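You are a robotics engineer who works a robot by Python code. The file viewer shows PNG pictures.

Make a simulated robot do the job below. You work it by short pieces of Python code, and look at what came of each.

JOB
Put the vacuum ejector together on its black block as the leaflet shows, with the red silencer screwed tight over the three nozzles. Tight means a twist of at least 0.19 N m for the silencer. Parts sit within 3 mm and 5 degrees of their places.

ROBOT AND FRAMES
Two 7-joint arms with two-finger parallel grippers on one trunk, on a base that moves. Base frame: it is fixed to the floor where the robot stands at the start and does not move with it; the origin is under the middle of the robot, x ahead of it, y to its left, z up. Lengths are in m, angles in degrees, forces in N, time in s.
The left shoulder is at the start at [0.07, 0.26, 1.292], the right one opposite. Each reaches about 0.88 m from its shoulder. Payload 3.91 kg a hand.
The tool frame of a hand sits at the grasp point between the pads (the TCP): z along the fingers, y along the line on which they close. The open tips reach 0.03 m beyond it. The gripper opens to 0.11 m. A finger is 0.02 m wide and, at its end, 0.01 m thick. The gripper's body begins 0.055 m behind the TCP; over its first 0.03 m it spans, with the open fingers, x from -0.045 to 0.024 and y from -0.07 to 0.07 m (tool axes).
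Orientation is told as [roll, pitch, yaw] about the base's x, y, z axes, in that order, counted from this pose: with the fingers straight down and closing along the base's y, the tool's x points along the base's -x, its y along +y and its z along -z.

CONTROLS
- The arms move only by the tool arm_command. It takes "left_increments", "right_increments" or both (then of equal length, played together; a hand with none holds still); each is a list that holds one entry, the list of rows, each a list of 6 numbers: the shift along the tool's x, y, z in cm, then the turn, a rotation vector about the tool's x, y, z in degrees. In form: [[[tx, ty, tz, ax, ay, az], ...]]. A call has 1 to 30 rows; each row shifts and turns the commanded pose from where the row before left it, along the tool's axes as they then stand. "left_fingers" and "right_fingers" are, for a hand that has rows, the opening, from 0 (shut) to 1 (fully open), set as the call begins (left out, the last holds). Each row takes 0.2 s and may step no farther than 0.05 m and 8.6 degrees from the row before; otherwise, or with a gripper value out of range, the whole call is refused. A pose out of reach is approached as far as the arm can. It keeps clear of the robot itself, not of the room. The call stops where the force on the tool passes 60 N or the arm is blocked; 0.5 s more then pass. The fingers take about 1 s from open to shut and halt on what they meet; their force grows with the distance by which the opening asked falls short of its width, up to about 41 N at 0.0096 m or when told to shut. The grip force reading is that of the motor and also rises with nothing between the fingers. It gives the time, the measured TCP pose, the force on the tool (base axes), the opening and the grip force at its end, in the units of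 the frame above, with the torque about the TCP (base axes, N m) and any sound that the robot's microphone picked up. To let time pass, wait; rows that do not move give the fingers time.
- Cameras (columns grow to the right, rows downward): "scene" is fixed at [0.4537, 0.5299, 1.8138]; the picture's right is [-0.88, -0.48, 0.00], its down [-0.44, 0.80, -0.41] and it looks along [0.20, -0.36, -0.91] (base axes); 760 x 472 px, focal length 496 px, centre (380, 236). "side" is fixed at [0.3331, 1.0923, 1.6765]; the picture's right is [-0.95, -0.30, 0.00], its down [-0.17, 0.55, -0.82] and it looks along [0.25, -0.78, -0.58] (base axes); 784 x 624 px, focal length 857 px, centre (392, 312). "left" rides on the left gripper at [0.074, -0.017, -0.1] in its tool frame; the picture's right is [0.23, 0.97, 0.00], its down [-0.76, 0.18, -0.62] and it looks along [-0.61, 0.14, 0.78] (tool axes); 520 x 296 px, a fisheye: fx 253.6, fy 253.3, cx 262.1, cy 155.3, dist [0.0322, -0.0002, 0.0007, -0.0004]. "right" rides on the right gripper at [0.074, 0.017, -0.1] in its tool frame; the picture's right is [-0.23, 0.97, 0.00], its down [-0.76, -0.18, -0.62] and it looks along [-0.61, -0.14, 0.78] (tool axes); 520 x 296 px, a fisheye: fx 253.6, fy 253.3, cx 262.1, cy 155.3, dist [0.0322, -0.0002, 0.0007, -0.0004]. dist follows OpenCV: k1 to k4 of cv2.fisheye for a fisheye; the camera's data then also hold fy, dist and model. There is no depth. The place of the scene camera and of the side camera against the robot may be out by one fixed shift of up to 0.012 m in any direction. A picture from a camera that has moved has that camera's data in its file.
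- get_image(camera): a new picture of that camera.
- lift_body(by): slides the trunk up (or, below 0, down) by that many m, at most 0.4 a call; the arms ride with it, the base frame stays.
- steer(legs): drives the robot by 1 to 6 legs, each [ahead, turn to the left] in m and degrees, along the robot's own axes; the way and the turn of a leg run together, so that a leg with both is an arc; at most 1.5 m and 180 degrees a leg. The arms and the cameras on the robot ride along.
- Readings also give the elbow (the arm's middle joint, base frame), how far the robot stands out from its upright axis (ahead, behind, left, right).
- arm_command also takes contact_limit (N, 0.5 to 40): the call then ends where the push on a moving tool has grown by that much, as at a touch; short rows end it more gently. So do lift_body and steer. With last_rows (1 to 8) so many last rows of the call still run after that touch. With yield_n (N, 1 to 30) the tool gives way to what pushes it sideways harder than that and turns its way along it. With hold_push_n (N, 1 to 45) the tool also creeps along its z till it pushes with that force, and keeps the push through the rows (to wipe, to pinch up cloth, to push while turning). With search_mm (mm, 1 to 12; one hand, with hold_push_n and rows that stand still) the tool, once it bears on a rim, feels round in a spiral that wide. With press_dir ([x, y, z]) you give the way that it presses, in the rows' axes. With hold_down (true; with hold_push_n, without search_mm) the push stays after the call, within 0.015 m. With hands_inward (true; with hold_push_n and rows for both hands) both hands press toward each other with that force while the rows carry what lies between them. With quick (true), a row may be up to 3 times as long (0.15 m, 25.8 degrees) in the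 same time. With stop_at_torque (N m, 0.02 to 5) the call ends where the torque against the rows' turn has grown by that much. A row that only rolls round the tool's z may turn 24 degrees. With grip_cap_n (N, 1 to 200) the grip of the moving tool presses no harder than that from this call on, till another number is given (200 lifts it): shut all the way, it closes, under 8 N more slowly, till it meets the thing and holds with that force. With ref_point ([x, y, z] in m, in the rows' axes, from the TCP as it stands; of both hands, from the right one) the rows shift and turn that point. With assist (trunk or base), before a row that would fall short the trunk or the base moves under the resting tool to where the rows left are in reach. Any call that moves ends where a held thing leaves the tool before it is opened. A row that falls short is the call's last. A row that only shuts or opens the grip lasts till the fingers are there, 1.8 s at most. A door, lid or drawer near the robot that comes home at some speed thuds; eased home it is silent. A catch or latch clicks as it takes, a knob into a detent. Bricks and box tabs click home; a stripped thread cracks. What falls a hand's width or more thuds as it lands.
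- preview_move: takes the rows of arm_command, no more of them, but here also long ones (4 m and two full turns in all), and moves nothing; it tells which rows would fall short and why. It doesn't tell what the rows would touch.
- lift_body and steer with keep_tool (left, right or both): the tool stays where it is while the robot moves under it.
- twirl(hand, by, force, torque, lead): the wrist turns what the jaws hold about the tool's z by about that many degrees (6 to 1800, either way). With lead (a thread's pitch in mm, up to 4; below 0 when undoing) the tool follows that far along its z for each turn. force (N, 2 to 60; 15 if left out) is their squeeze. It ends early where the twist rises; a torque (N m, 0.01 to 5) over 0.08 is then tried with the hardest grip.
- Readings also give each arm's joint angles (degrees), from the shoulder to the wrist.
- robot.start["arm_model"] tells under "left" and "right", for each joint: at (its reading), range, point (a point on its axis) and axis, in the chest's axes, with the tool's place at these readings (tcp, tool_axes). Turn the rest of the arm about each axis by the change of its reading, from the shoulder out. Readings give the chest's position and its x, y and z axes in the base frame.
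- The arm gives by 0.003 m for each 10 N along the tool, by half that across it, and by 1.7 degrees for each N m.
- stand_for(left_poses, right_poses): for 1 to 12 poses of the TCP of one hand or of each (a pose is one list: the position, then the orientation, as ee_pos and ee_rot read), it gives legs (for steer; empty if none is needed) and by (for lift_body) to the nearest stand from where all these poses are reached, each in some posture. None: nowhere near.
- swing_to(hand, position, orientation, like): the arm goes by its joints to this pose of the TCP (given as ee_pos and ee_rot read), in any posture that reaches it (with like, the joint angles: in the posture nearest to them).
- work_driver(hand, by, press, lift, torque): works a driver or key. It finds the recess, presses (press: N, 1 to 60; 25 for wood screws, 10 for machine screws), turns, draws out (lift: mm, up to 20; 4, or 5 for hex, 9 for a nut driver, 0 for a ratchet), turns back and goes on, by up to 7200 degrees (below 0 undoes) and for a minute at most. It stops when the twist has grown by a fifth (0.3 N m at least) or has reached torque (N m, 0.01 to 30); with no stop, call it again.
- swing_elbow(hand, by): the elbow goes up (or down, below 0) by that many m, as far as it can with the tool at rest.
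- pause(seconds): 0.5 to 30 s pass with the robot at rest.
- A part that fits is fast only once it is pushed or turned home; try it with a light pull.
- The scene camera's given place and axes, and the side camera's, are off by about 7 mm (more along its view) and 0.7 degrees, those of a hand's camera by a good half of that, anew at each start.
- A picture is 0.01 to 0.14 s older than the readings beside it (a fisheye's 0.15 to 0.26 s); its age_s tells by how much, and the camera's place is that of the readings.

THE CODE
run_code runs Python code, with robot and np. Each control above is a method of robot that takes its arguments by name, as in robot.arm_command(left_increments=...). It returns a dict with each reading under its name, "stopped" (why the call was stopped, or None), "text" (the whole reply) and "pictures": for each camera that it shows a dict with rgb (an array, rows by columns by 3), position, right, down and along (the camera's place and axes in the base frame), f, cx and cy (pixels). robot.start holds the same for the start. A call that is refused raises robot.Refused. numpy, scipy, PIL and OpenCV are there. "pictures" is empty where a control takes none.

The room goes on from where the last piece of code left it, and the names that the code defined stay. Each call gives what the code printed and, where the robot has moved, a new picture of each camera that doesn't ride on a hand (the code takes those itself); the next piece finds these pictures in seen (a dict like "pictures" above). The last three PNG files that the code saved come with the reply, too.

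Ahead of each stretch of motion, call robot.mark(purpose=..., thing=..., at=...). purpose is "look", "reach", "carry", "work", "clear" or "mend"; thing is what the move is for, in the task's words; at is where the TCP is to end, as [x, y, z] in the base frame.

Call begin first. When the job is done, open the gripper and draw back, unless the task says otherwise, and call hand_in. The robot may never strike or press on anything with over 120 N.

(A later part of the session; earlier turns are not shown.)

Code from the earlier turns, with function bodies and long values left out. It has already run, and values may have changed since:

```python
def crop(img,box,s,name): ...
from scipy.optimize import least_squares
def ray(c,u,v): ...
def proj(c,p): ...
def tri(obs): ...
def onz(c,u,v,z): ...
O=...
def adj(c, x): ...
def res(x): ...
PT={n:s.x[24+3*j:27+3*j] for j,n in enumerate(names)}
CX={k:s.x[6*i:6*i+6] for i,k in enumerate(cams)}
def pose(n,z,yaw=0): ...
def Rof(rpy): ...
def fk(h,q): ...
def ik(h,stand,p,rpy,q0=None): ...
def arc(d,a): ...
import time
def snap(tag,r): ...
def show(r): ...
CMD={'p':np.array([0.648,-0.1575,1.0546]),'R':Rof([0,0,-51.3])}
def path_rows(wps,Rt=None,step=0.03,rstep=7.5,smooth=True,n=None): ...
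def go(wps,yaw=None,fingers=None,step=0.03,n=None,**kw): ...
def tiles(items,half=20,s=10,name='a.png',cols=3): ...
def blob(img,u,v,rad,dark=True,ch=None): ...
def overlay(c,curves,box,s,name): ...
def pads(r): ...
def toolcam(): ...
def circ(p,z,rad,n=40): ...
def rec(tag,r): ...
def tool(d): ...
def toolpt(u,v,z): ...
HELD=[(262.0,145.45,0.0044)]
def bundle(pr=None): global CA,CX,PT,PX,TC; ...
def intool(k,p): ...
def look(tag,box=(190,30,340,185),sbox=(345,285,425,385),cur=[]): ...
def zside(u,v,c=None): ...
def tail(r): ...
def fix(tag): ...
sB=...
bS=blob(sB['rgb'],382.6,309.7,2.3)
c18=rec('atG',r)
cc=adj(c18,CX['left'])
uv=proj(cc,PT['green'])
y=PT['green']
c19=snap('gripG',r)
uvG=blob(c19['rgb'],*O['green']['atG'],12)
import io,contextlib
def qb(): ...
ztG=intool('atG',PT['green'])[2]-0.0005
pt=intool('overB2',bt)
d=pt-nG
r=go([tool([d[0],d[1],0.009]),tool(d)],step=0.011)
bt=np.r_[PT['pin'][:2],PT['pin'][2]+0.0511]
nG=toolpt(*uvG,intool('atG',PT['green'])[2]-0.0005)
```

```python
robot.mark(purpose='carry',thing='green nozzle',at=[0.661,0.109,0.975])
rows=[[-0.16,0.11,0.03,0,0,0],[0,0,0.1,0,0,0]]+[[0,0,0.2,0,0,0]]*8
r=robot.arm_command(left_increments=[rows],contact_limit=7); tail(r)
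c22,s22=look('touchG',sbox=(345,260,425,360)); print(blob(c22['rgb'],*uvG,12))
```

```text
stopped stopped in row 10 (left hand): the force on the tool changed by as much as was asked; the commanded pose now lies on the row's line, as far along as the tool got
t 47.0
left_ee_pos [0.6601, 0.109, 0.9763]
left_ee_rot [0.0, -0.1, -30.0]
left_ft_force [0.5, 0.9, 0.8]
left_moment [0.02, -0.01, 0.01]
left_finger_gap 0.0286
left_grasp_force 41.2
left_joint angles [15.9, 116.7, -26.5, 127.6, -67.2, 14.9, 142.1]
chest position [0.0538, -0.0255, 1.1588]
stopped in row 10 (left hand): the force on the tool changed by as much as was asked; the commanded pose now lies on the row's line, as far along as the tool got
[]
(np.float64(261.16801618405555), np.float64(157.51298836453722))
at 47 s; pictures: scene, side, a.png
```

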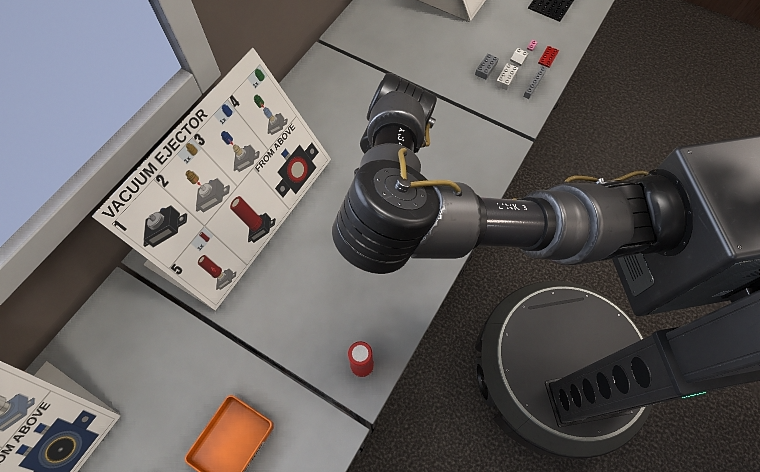

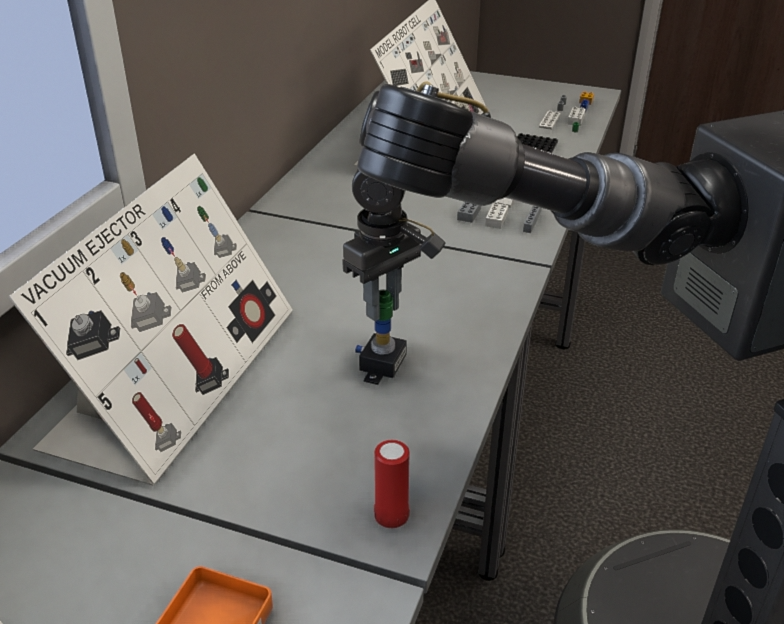

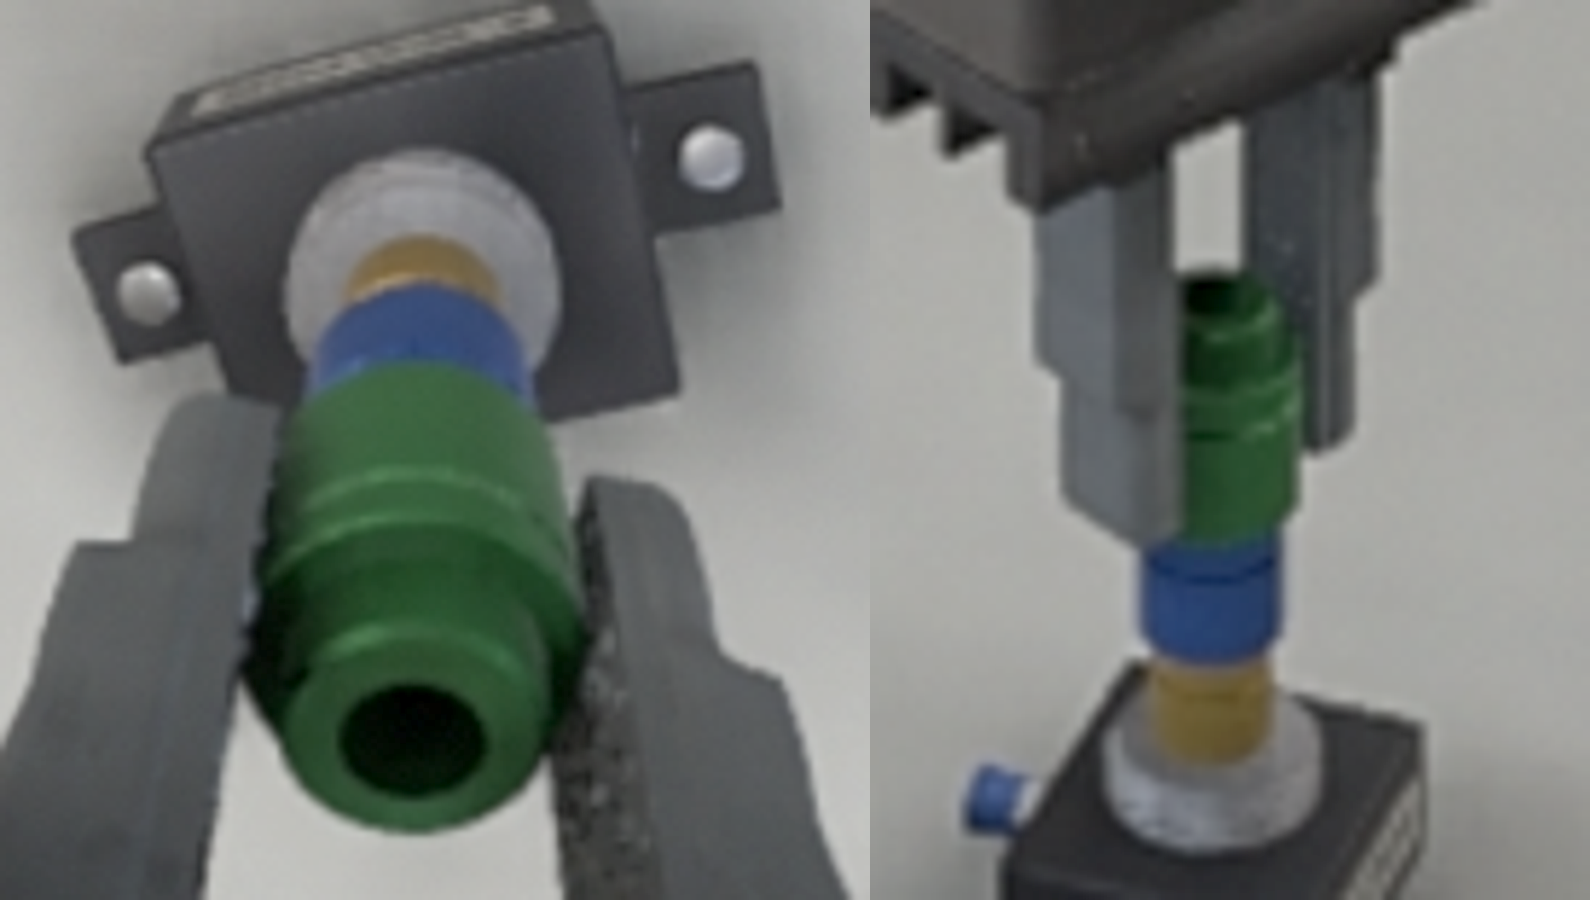

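```python
robot.mark(purpose='work',thing='green nozzle',at=[0.6603,0.109,0.976])
z0=r['left_ee_pos'][2]
r=robot.arm_command(left_increments=[[[0]*6]*3],hold_push_n=12); tail(r)
if abs(r['left_ee_pos'][2]-z0)<0.002:
    robot.mark(purpose='clear',thing='green nozzle',at=[0.6603,0.109,0.976])
    r=robot.arm_command(left_increments=[[[0]*6]],left_fingers=0.62); show(r)
    CMD['p']=np.array(r['left_ee_pos'])+[0,0,-0.004]
    p=CMD['p'].copy(); g=PT['red']
    W=[p+[0,0,0.04],p+[0,0,0.075],[g[0]+0.005,g[1]-0.012,1.04],[g[0],g[1],0.995]]
    rows,_,_=path_rows(W)
    print(robot.preview_move(left_increments=[rows+[[0,0,6,0,0,0]]])['text'])
    _,s23=look('relG',sbox=(345,260,425,360)); b=blob(s23['rgb'],383,292.8,3); print(b,zside(*b))
```

```text
stopped None
t 47.7
left_ee_pos [0.66, 0.1089, 0.9762]
left_ee_rot [0.2, -0.3, -29.8]
left_ft_force [-0.1, 1.7, 12.8]
left_moment [0.05, 0.01, -0.03]
left_finger_gap 0.0286
left_grasp_force 40.7
left_joint angles [15.8, 116.6, -26.5, 127.5, -67.3, 14.7, 142.1]
chest position [0.0529, -0.0243, 1.1595]
: [[0.6244, -0.7811, 0.0005], [0.7811, 0.6244, 0.0009], [-0.001, -0.0002, 1.0]]
['left_mean force: [0.49, 0.72, 7.7]', 'right_mean force: [-0.11, 0.28, 0.17]']
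stopped None
t 49.0
left_ee_pos [0.6605, 0.1089, 0.9742]
left_ee_rot [0.1, -0.1, -30.0]
left_ft_force [-0.5, -0.8, -0.6]
left_moment [0.02, 0.02, -0.01]
left_finger_gap 0.0688
left_grasp_force 0.1
left_joint angles [15.8, 116.6, -26.5, 127.5, -67.3, 14.7, 142.1]
chest position [0.0534, -0.0253, 1.1581]
every row is in reach
(np.float64(382.1881476683938), np.float64(293.00143412287196)) (np.float64(0.9776999999999999), np.float64(-0.4114589114576006))
at 49 s; pictures: scene, side, a.png
```

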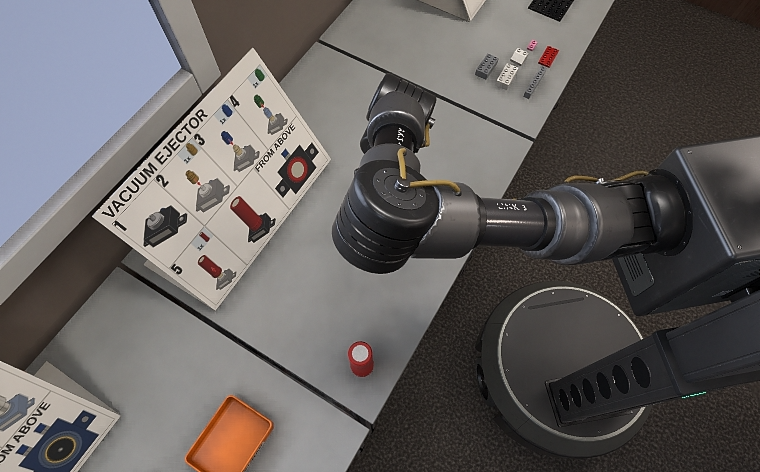

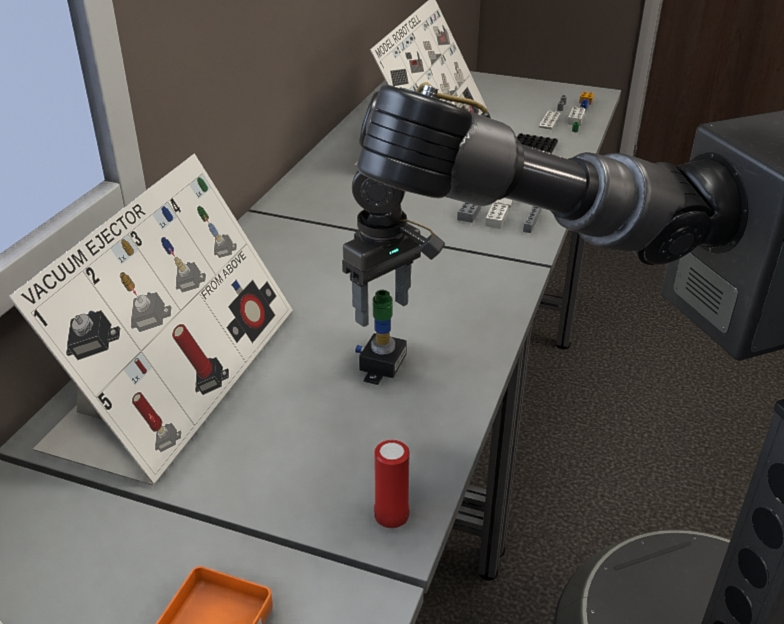

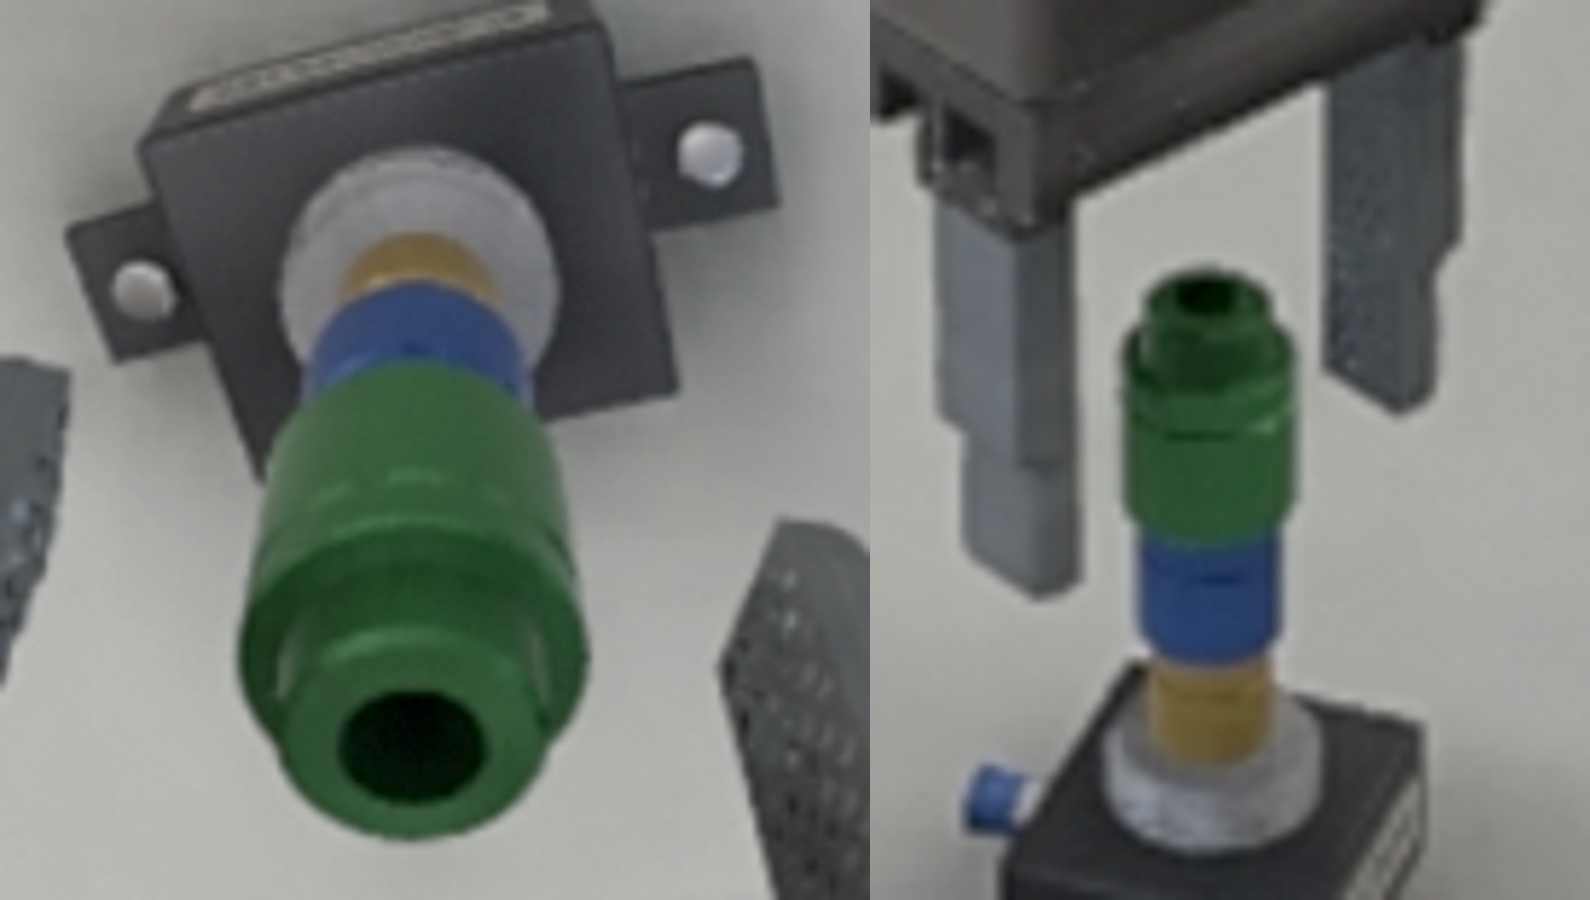

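```python
CMD['p']=CMD['p']+[0,0,0.001]
robot.mark(purpose='reach',thing='red silencer',at=[float(g[0]),float(g[1]),0.945])
r=go(W)
c24=rec('overR',r); cc=adj(c24,CX['left'])
uv=proj(cc,PT['red']); print(uv)
y=PT['red']
overlay(cc,[circ(y,y[2],.0143),circ(y,y[2]-.001,.0205),circ(y,y[2]-.111,.022)],(160,20,370,190),6,'a.png')
```

```text
stopped None
t 52.8
left_ee_pos [0.5535, 0.3991, 0.9916]
left_ee_rot [0.1, -0.2, -29.9]
left_ft_force [0.4, -0.5, 0.1]
left_moment [0.0, -0.01, 0.0]
left_finger_gap 0.0688
left_grasp_force 0.0
left_joint angles [61.1, 146.7, -79.3, 117.0, -73.3, 18.3, 86.8]
chest position [0.0534, -0.025, 1.1584]
cmd [0.5543 0.3978 0.995 ] diff mm [-0.7819  1.3107 -3.4   ]
[259.9373 120.051 ]
at 53 s; pictures: scene, side, a.png
```

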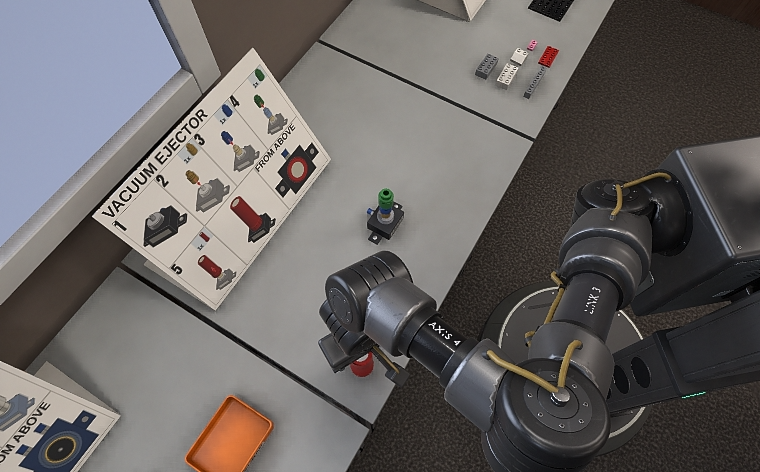

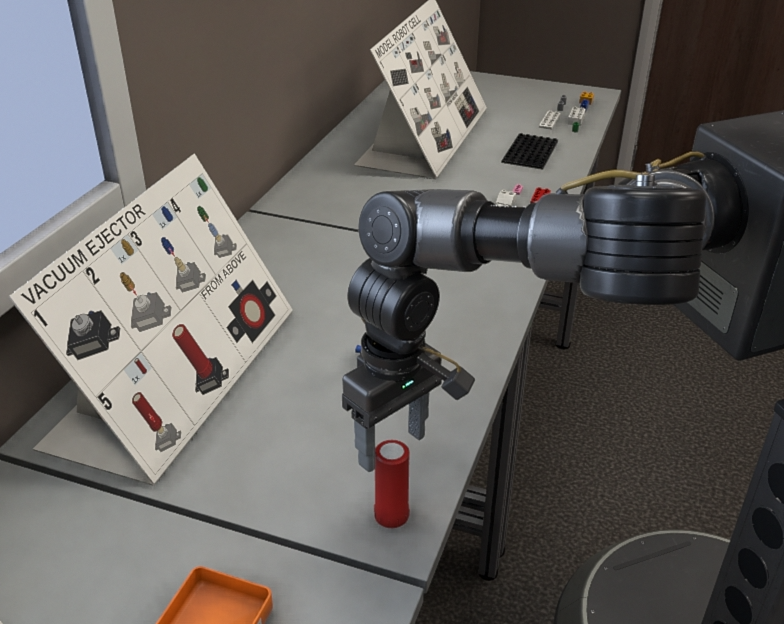

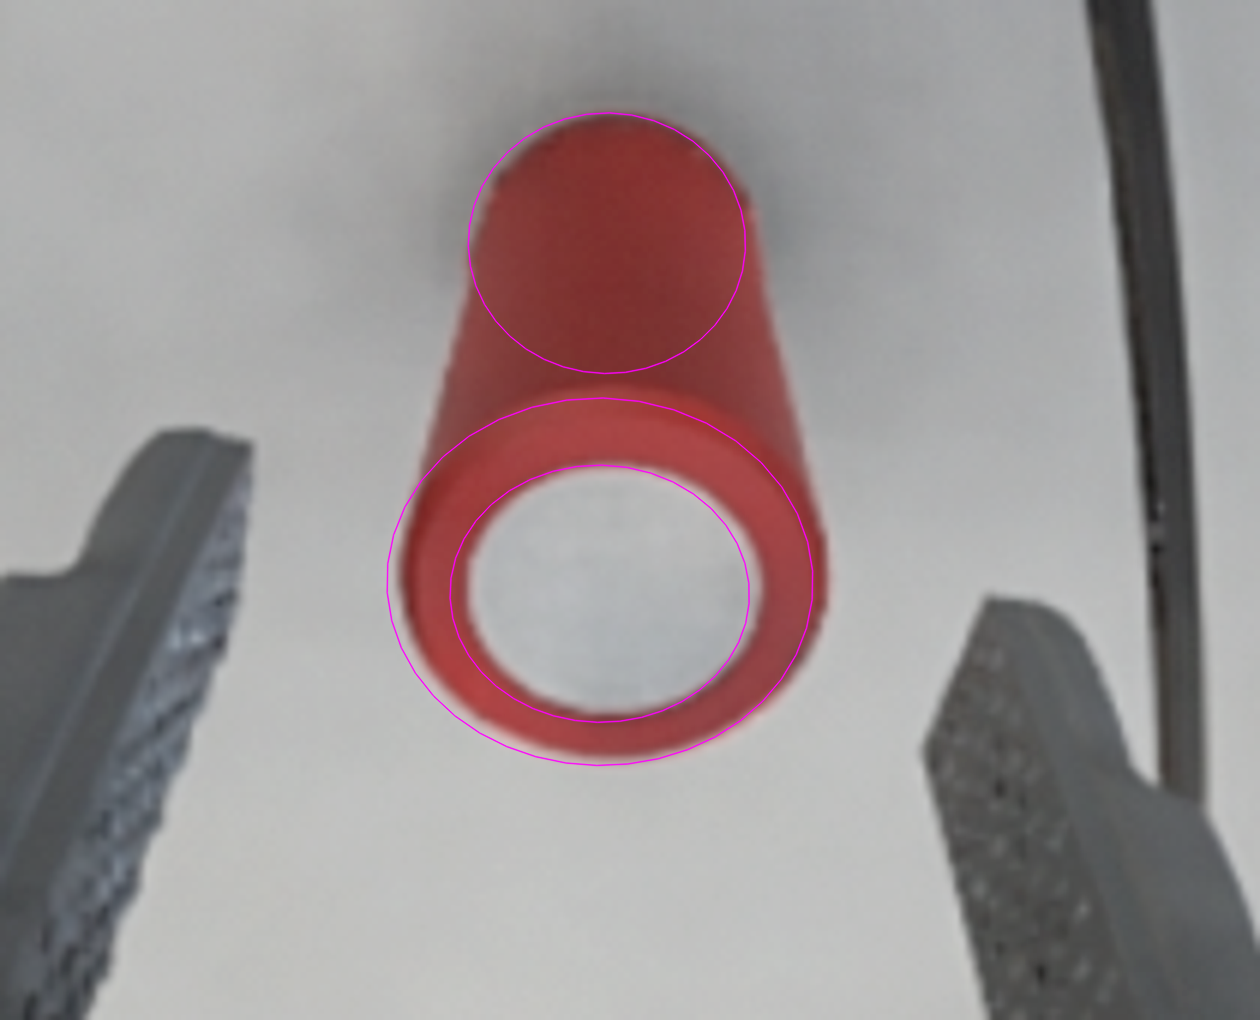

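```python
from scipy.ndimage import map_coordinates
def disc(c,u,v,rad):
    g_=c['rgb'].astype(float)@[.3,.59,.11]; pts=[]
    for t in np.linspace(0,2*np.pi,72,endpoint=False):
        s=np.arange(rad*.55,rad*1.3,.1); val=map_coordinates(g_,[v+s*np.sin(t)-.5,u+s*np.cos(t)-.5],order=1)
        th=.5*(val[:8].mean()+val.min()); i=np.argmax(val<th)
        if i>0: pts.append((u+s[i]*np.cos(t),v+s[i]*np.sin(t)))
    return pts
def fitc(pts,z):
    Q=np.array([toolpt(u,v,z)[:2] for u,v in pts])
    s=least_squares(lambda x:(np.linalg.norm(Q-x[:2],axis=1)-x[2])*1e3,[*Q.mean(0),.014],loss='cauchy',f_scale=.1)
    return s.x,np.median(abs(s.fun))
pts24=disc(c24,262.5,118.5,23); z=r['left_ee_pos'][2]-PT['red'][2]; x,e=fitc(pts24,z); print(z,x,e)
O['red']['overR']=tuple(proj(TC,np.array([x[0],x[1],z]))); qb(); d=intool('overR',PT['red']); print(d,PT['red'])
CMD['p']=np.array(r['left_ee_pos'])
r=go([tool([d[0],d[1]-0.0002,0.018]),tool([d[0],d[1]-0.0002,0.046])],step=0.015)
c25=rec('atR',r); cc=adj(c25,CX['left']); uv=proj(cc,PT['red'])
pts25=disc(c25,uv[0],uv[1]-2,30); z=r['left_ee_pos'][2]-PT['red'][2]; x,e=fitc(pts25,z); print(z,x,e)
T_=dict(TC); T_['rgb']=c25['rgb']
overlay(T_,[circ(x,z,x[2]),circ(x,z+.002,.0205),circ(x,z+.111,.0218)],(160,30,370,220),5.5,'a.png')
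```

```text
0.03244017253945697 [-0.0003  0.0004  0.0138] 0.06340620968942837
[-0.0006  0.0003  0.0325] [0.5543 0.3983 0.9588]
stopped None
t 54.0
left_ee_pos [0.555, 0.3973, 0.9458]
left_ee_rot [0.1, 0.0, -30.1]
left_ft_force [0.3, -0.2, 0.1]
left_moment [0.02, 0.0, -0.05]
left_finger_gap 0.0688
left_grasp_force 0.0
left_joint angles [62.0, 144.2, -88.0, 117.5, -66.1, 12.9, 87.8]
chest position [0.0536, -0.0253, 1.1583]
cmd [0.5541 0.3989 0.9456] diff mm [ 0.8704 -1.5983  0.2   ]
-0.013003067180642147 [0.0008 0.0008 0.0135] 0.07848483587411231
at 54 s; pictures: scene, side, a.png
```

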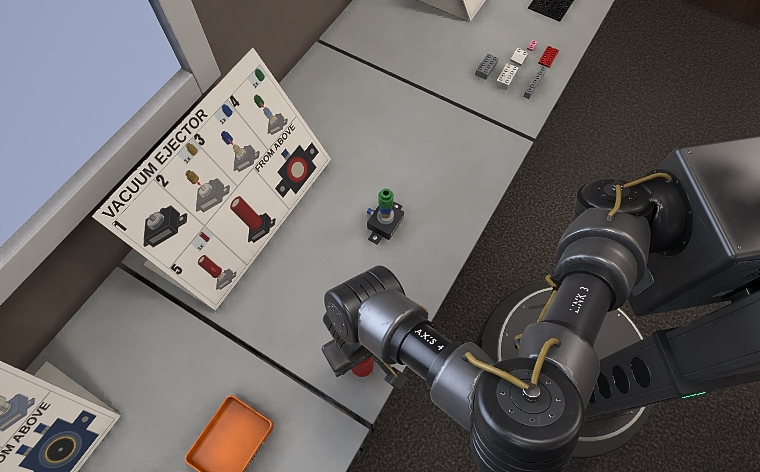

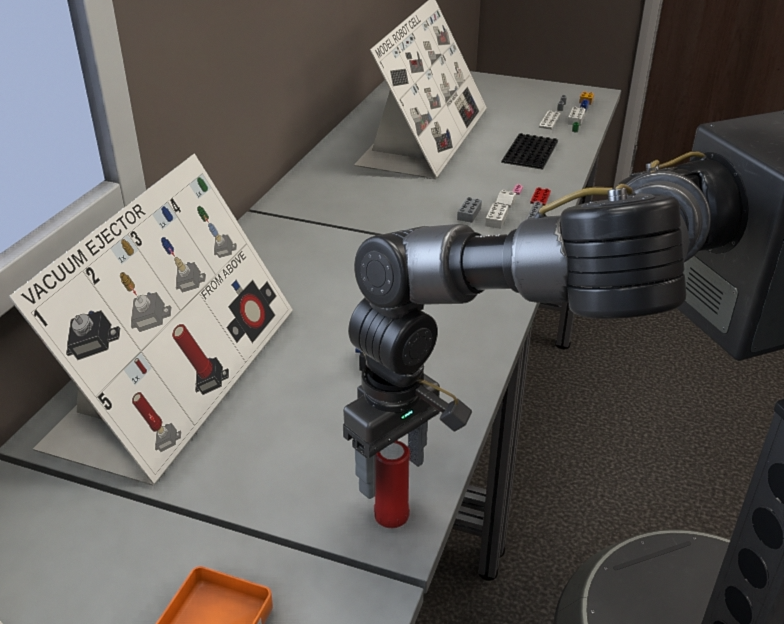

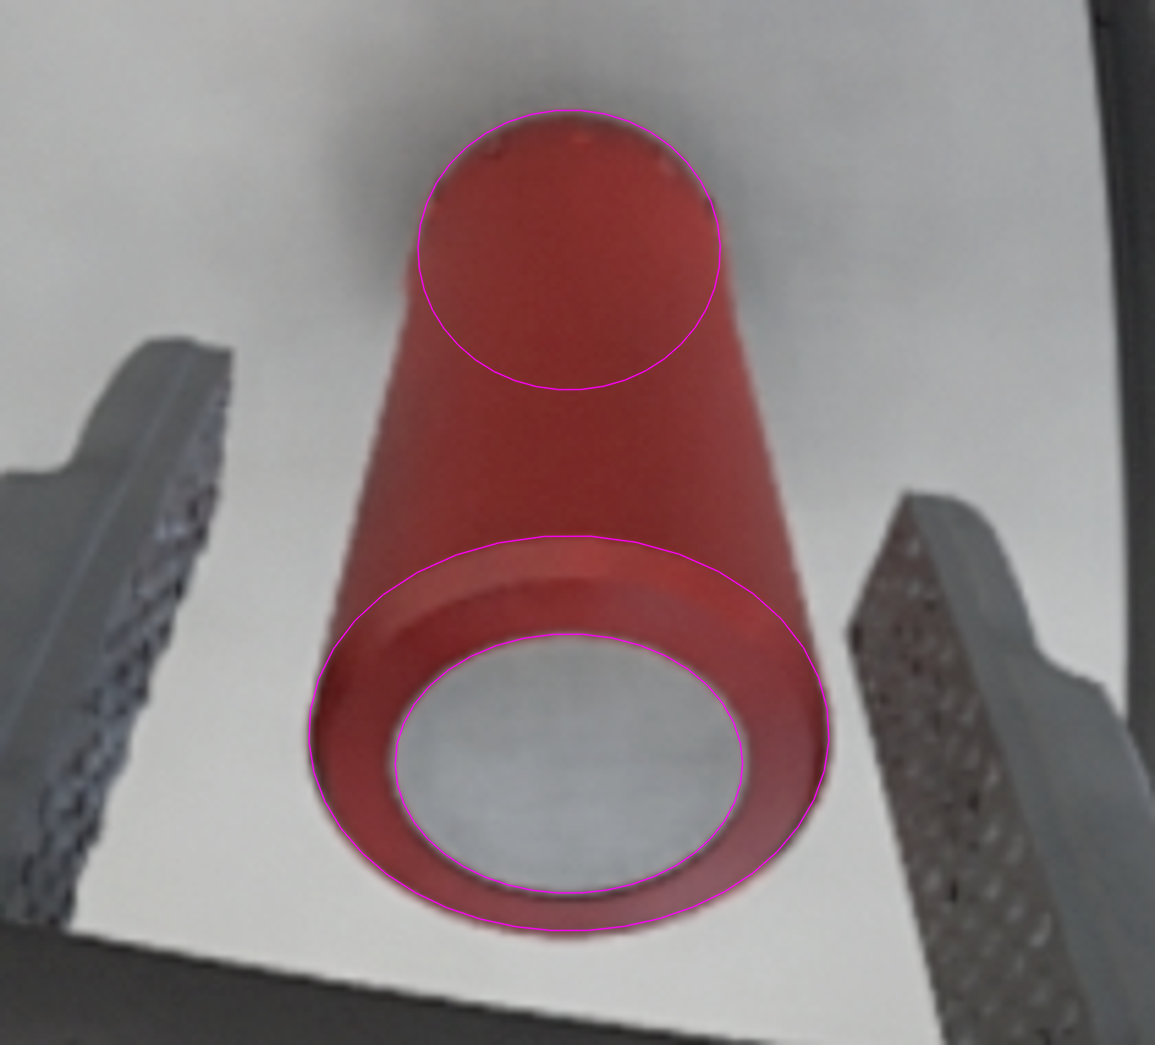

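```python
O['red']['atR']=tuple(proj(TC,np.array([x[0],x[1],z])))
r=robot.arm_command(left_increments=[[[0]*6]],left_fingers=0.0); show(r)
time.sleep(.3); c26=snap('gripR',r); ztR=-0.013
def redin(c,z=None):
    x,e=fitc(disc(c,263,169,30),ztR if z is None else z); return x
x=redin(c26); print(x)
CMD['p']=np.array(r['left_ee_pos']); p=CMD['p'].copy()
tgt=np.r_[PT['pin'][:2],0]-CMD['R']@[x[0],x[1],0]; print(tgt)
W=[p+[0.002,-0.003,0.04],[0.59,0.30,1.085],[tgt[0]-0.015,tgt[1]+0.045,1.11],[tgt[0],tgt[1],1.102],[tgt[0],tgt[1],1.083]]
rows,_,_=path_rows(W,step=0.028); pv=robot.preview_move(left_increments=[rows])['text']; print(pv)
if 0.036<r['left_finger_gap']<0.043 and pv.startswith('every'):
    robot.mark(purpose='carry',thing='red silencer',at=[float(tgt[0]),float(tgt[1]),0.985])
    r=go(W,step=0.028)
    c27=fix('overG2'); print(redin(c27))
    _,s27=look('overG2b',box=(180,0,350,210),sbox=(320,200,445,390))
```

```text
stopped None
t 55.1
left_ee_pos [0.555, 0.3972, 0.9458]
left_ee_rot [0.1, 0.0, -30.1]
left_ft_force [0.2, 1.0, -0.2]
left_moment [0.0, -0.02, 0.03]
left_finger_gap 0.0419
left_grasp_force 40.9
left_joint angles [62.0, 144.2, -88.0, 117.5, -66.1, 12.9, 87.8]
chest position [0.0534, -0.0253, 1.1582]
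[-0.0002 -0.0001  0.0137]
[0.6613 0.1091 0.    ]
every row is in reach
stopped None
t 59.3
left_ee_pos [0.663, 0.1077, 1.084]
left_ee_rot [0.0, -0.1, -29.9]
left_ft_force [0.2, 0.6, 0.7]
left_moment [-0.01, 0.03, 0.01]
left_finger_gap 0.0419
left_grasp_force 40.5
left_joint angles [15.7, 131.3, -19.1, 123.5, -66.6, 32.4, 139.0]
chest position [0.0539, -0.0251, 1.1582]
cmd [0.6613 0.1091 1.083 ] diff mm [ 1.6552 -1.3977  1.    ]
screwL [297.2768  31.3242] (np.float64(297.29762830482116), np.float64(31.46510497667185))
screwR [229.0645  48.0776] (np.float64(229.8732693829114), np.float64(47.801226265822784))
[-0.0003 -0.0001  0.0137]
at 59 s; pictures: scene, side, b.png, a.png
```

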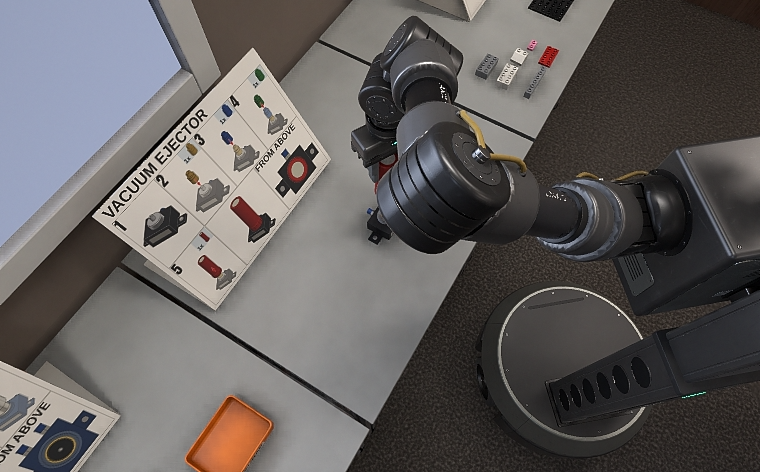

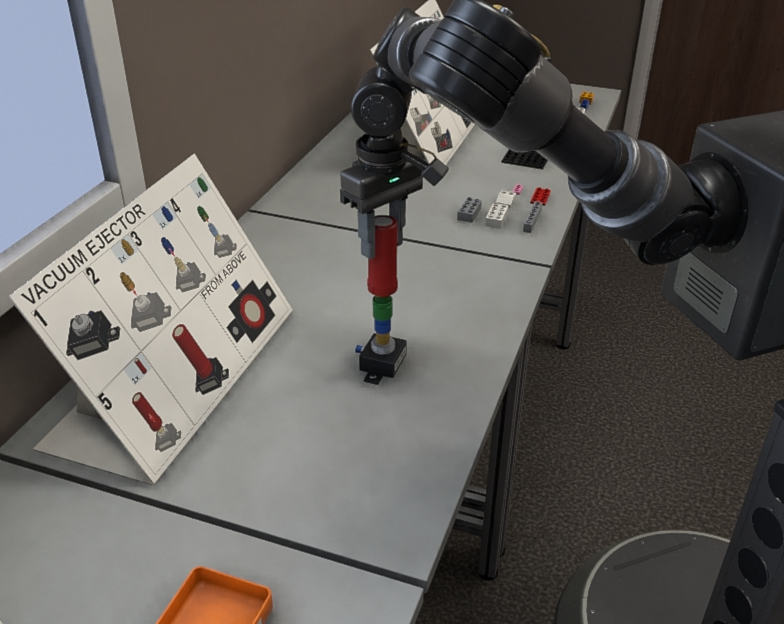

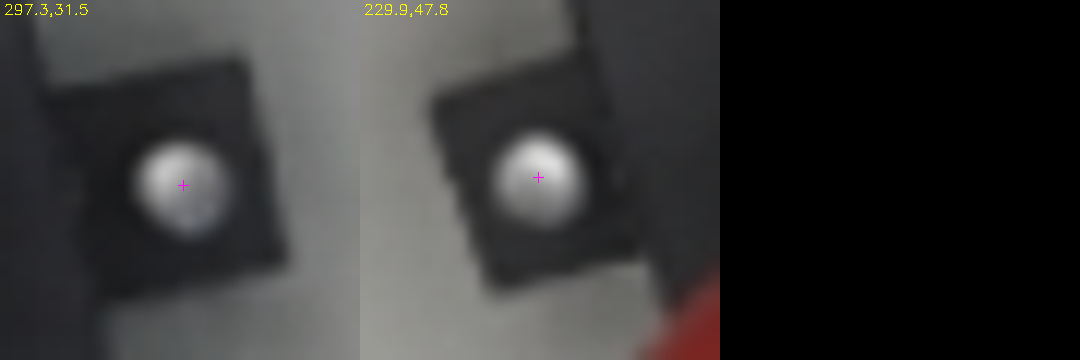

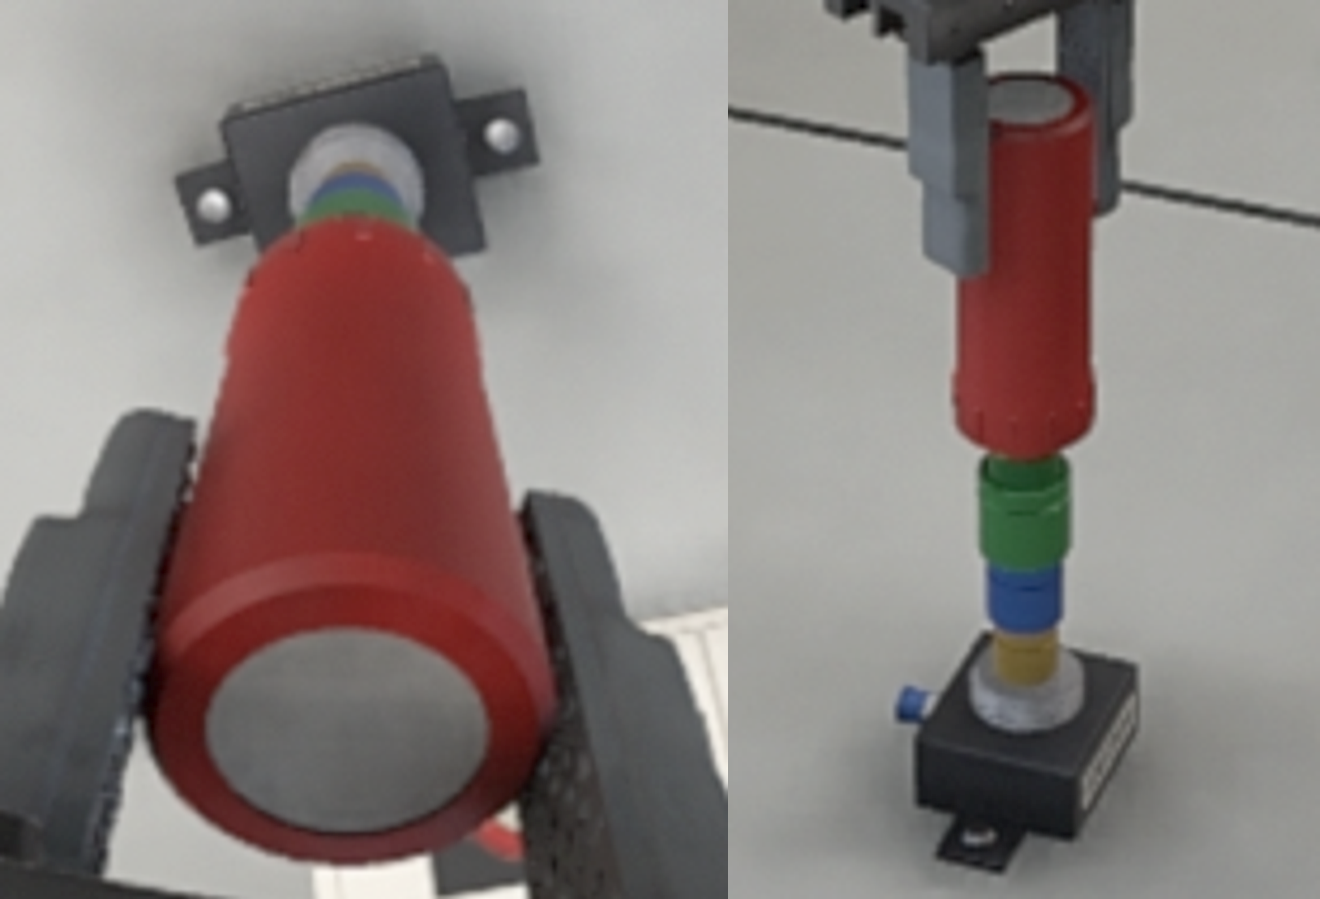

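```python
qb()
print(intool('overG2',np.r_[PT['pin'][:2],0.978]),intool('overG2',PT['pin']),PT['pin'],PT['red'])
d=intool('overG2',PT['pin'])
dz=r['left_ee_pos'][2]-0.992
rows=[[70*(d[0]+0.0002),70*d[1],0.2,0,0,0]]+[[0,0,(100*dz-0.2)/19,0,0,0]]*19
print(rows[0])
r=robot.arm_command(left_increments=[[[float(v) for v in w] for w in rows]],contact_limit=3); tail(r)
c28=fix('nearT'); print(redin(c28)); qb(); print(intool('nearT',PT['pin']))
_,s28=look('nearTb',box=(180,20,350,210),sbox=(330,250,440,390))
```

```text
[0.0011 0.0006 0.1056] [0.0013 0.0004 0.1877] [0.6616 0.1088 0.8959] [0.5545 0.3981 0.9586]
[np.float64(0.10735993593901832), np.float64(0.02480310332105086), 0.2, 0, 0, 0]
stopped None
t 63.7
left_ee_pos [0.6609, 0.1076, 0.9938]
left_ee_rot [0.0, -0.1, -29.9]
left_ft_force [0.3, 0.2, -0.7]
left_moment [0.01, 0.01, -0.01]
left_finger_gap 0.0419
left_grasp_force 40.7
left_joint angles [14.1, 121.2, -25.7, 127.6, -64.0, 18.0, 142.4]
chest position [0.0537, -0.0254, 1.1582]
: [[0.6244, -0.7811, -0.0002], [0.7811, 0.6244, -0.0002], [0.0003, 0.0, 1.0]]
[]
screwL [309.8494  50.4412] (np.float64(309.3342064367355), np.float64(50.56741277321035))
screwR [219.5437  72.0457] (np.float64(218.99685596661402), np.float64(72.00703530340627))
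[-0.0001 -0.      0.0138]
[0.0001 0.0009 0.0985]
at 64 s; pictures: scene, side, b.png, a.png
```

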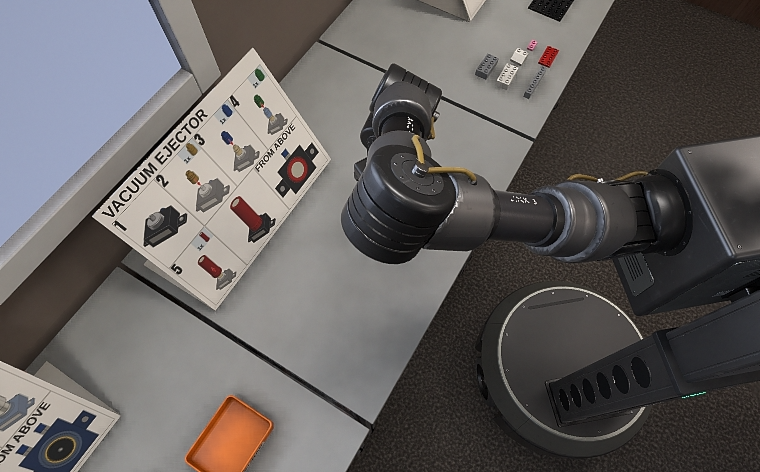

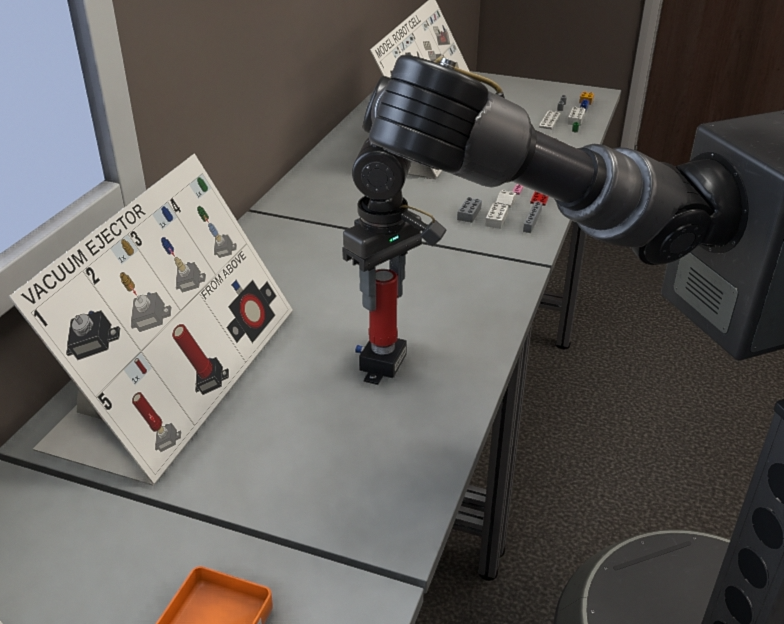

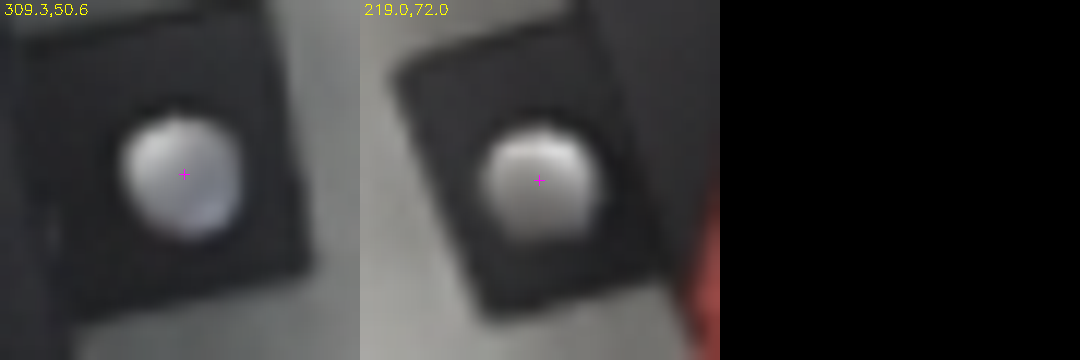

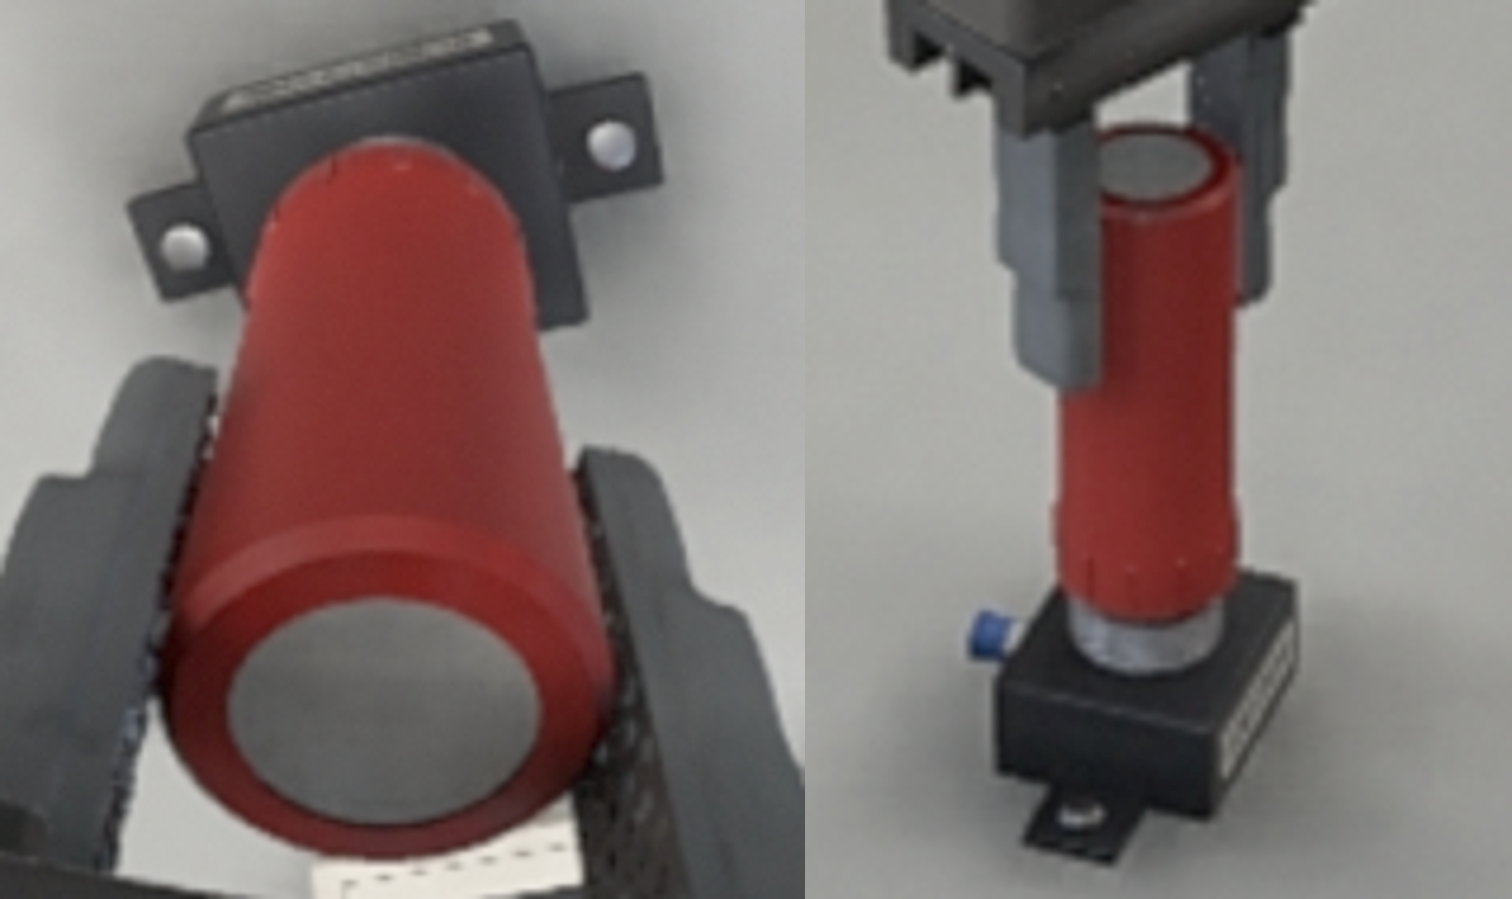

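```python
rows=[[0.01,0.08,0.15,0,0,0]]+[[0,0,0.2,0,0,0]]*11
r=robot.arm_command(left_increments=[rows],contact_limit=4); tail(r)
c29=fix('onT'); print(redin(c29)); qb(); print(intool('onT',PT['pin']))
_,s29=look('onTb',box=(180,20,350,210),sbox=(330,250,440,390))
print([l for l in r['text'].split('\n') if 'allow' in l])
```

```text
stopped stopped in row 7 (left hand): the force on the tool changed by as much as was asked; the commanded pose now lies on the row's line, as far along as the tool got
t 65.7
left_ee_pos [0.6612, 0.1097, 0.9825]
left_ee_rot [-0.1, -0.1, -30.0]
left_ft_force [-1.3, -0.4, 0.5]
left_moment [-0.11, 0.06, 0.0]
left_finger_gap 0.0419
left_grasp_force 40.8
left_joint angles [14.0, 119.8, -27.0, 127.6, -63.5, 16.3, 142.1]
chest position [0.0534, -0.0254, 1.1582]
stopped in row 7 (left hand): the force on the tool changed by as much as was asked; the commanded pose now lies on the row's line, as far along as the tool got
[]
screwL [311.762   52.7607] (np.float64(311.20879990262904), np.float64(54.60989532619279))
screwR [217.1374  75.4022] (np.float64(216.37773768043803), np.float64(76.60832503733201))
[-0.0001  0.      0.0138]
[-0.      0.0004  0.0858]
["left joints allow a turn about the tool's z of: [310.0, -30.0]"]
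at 66 s; pictures: scene, side, b.png, a.png
```

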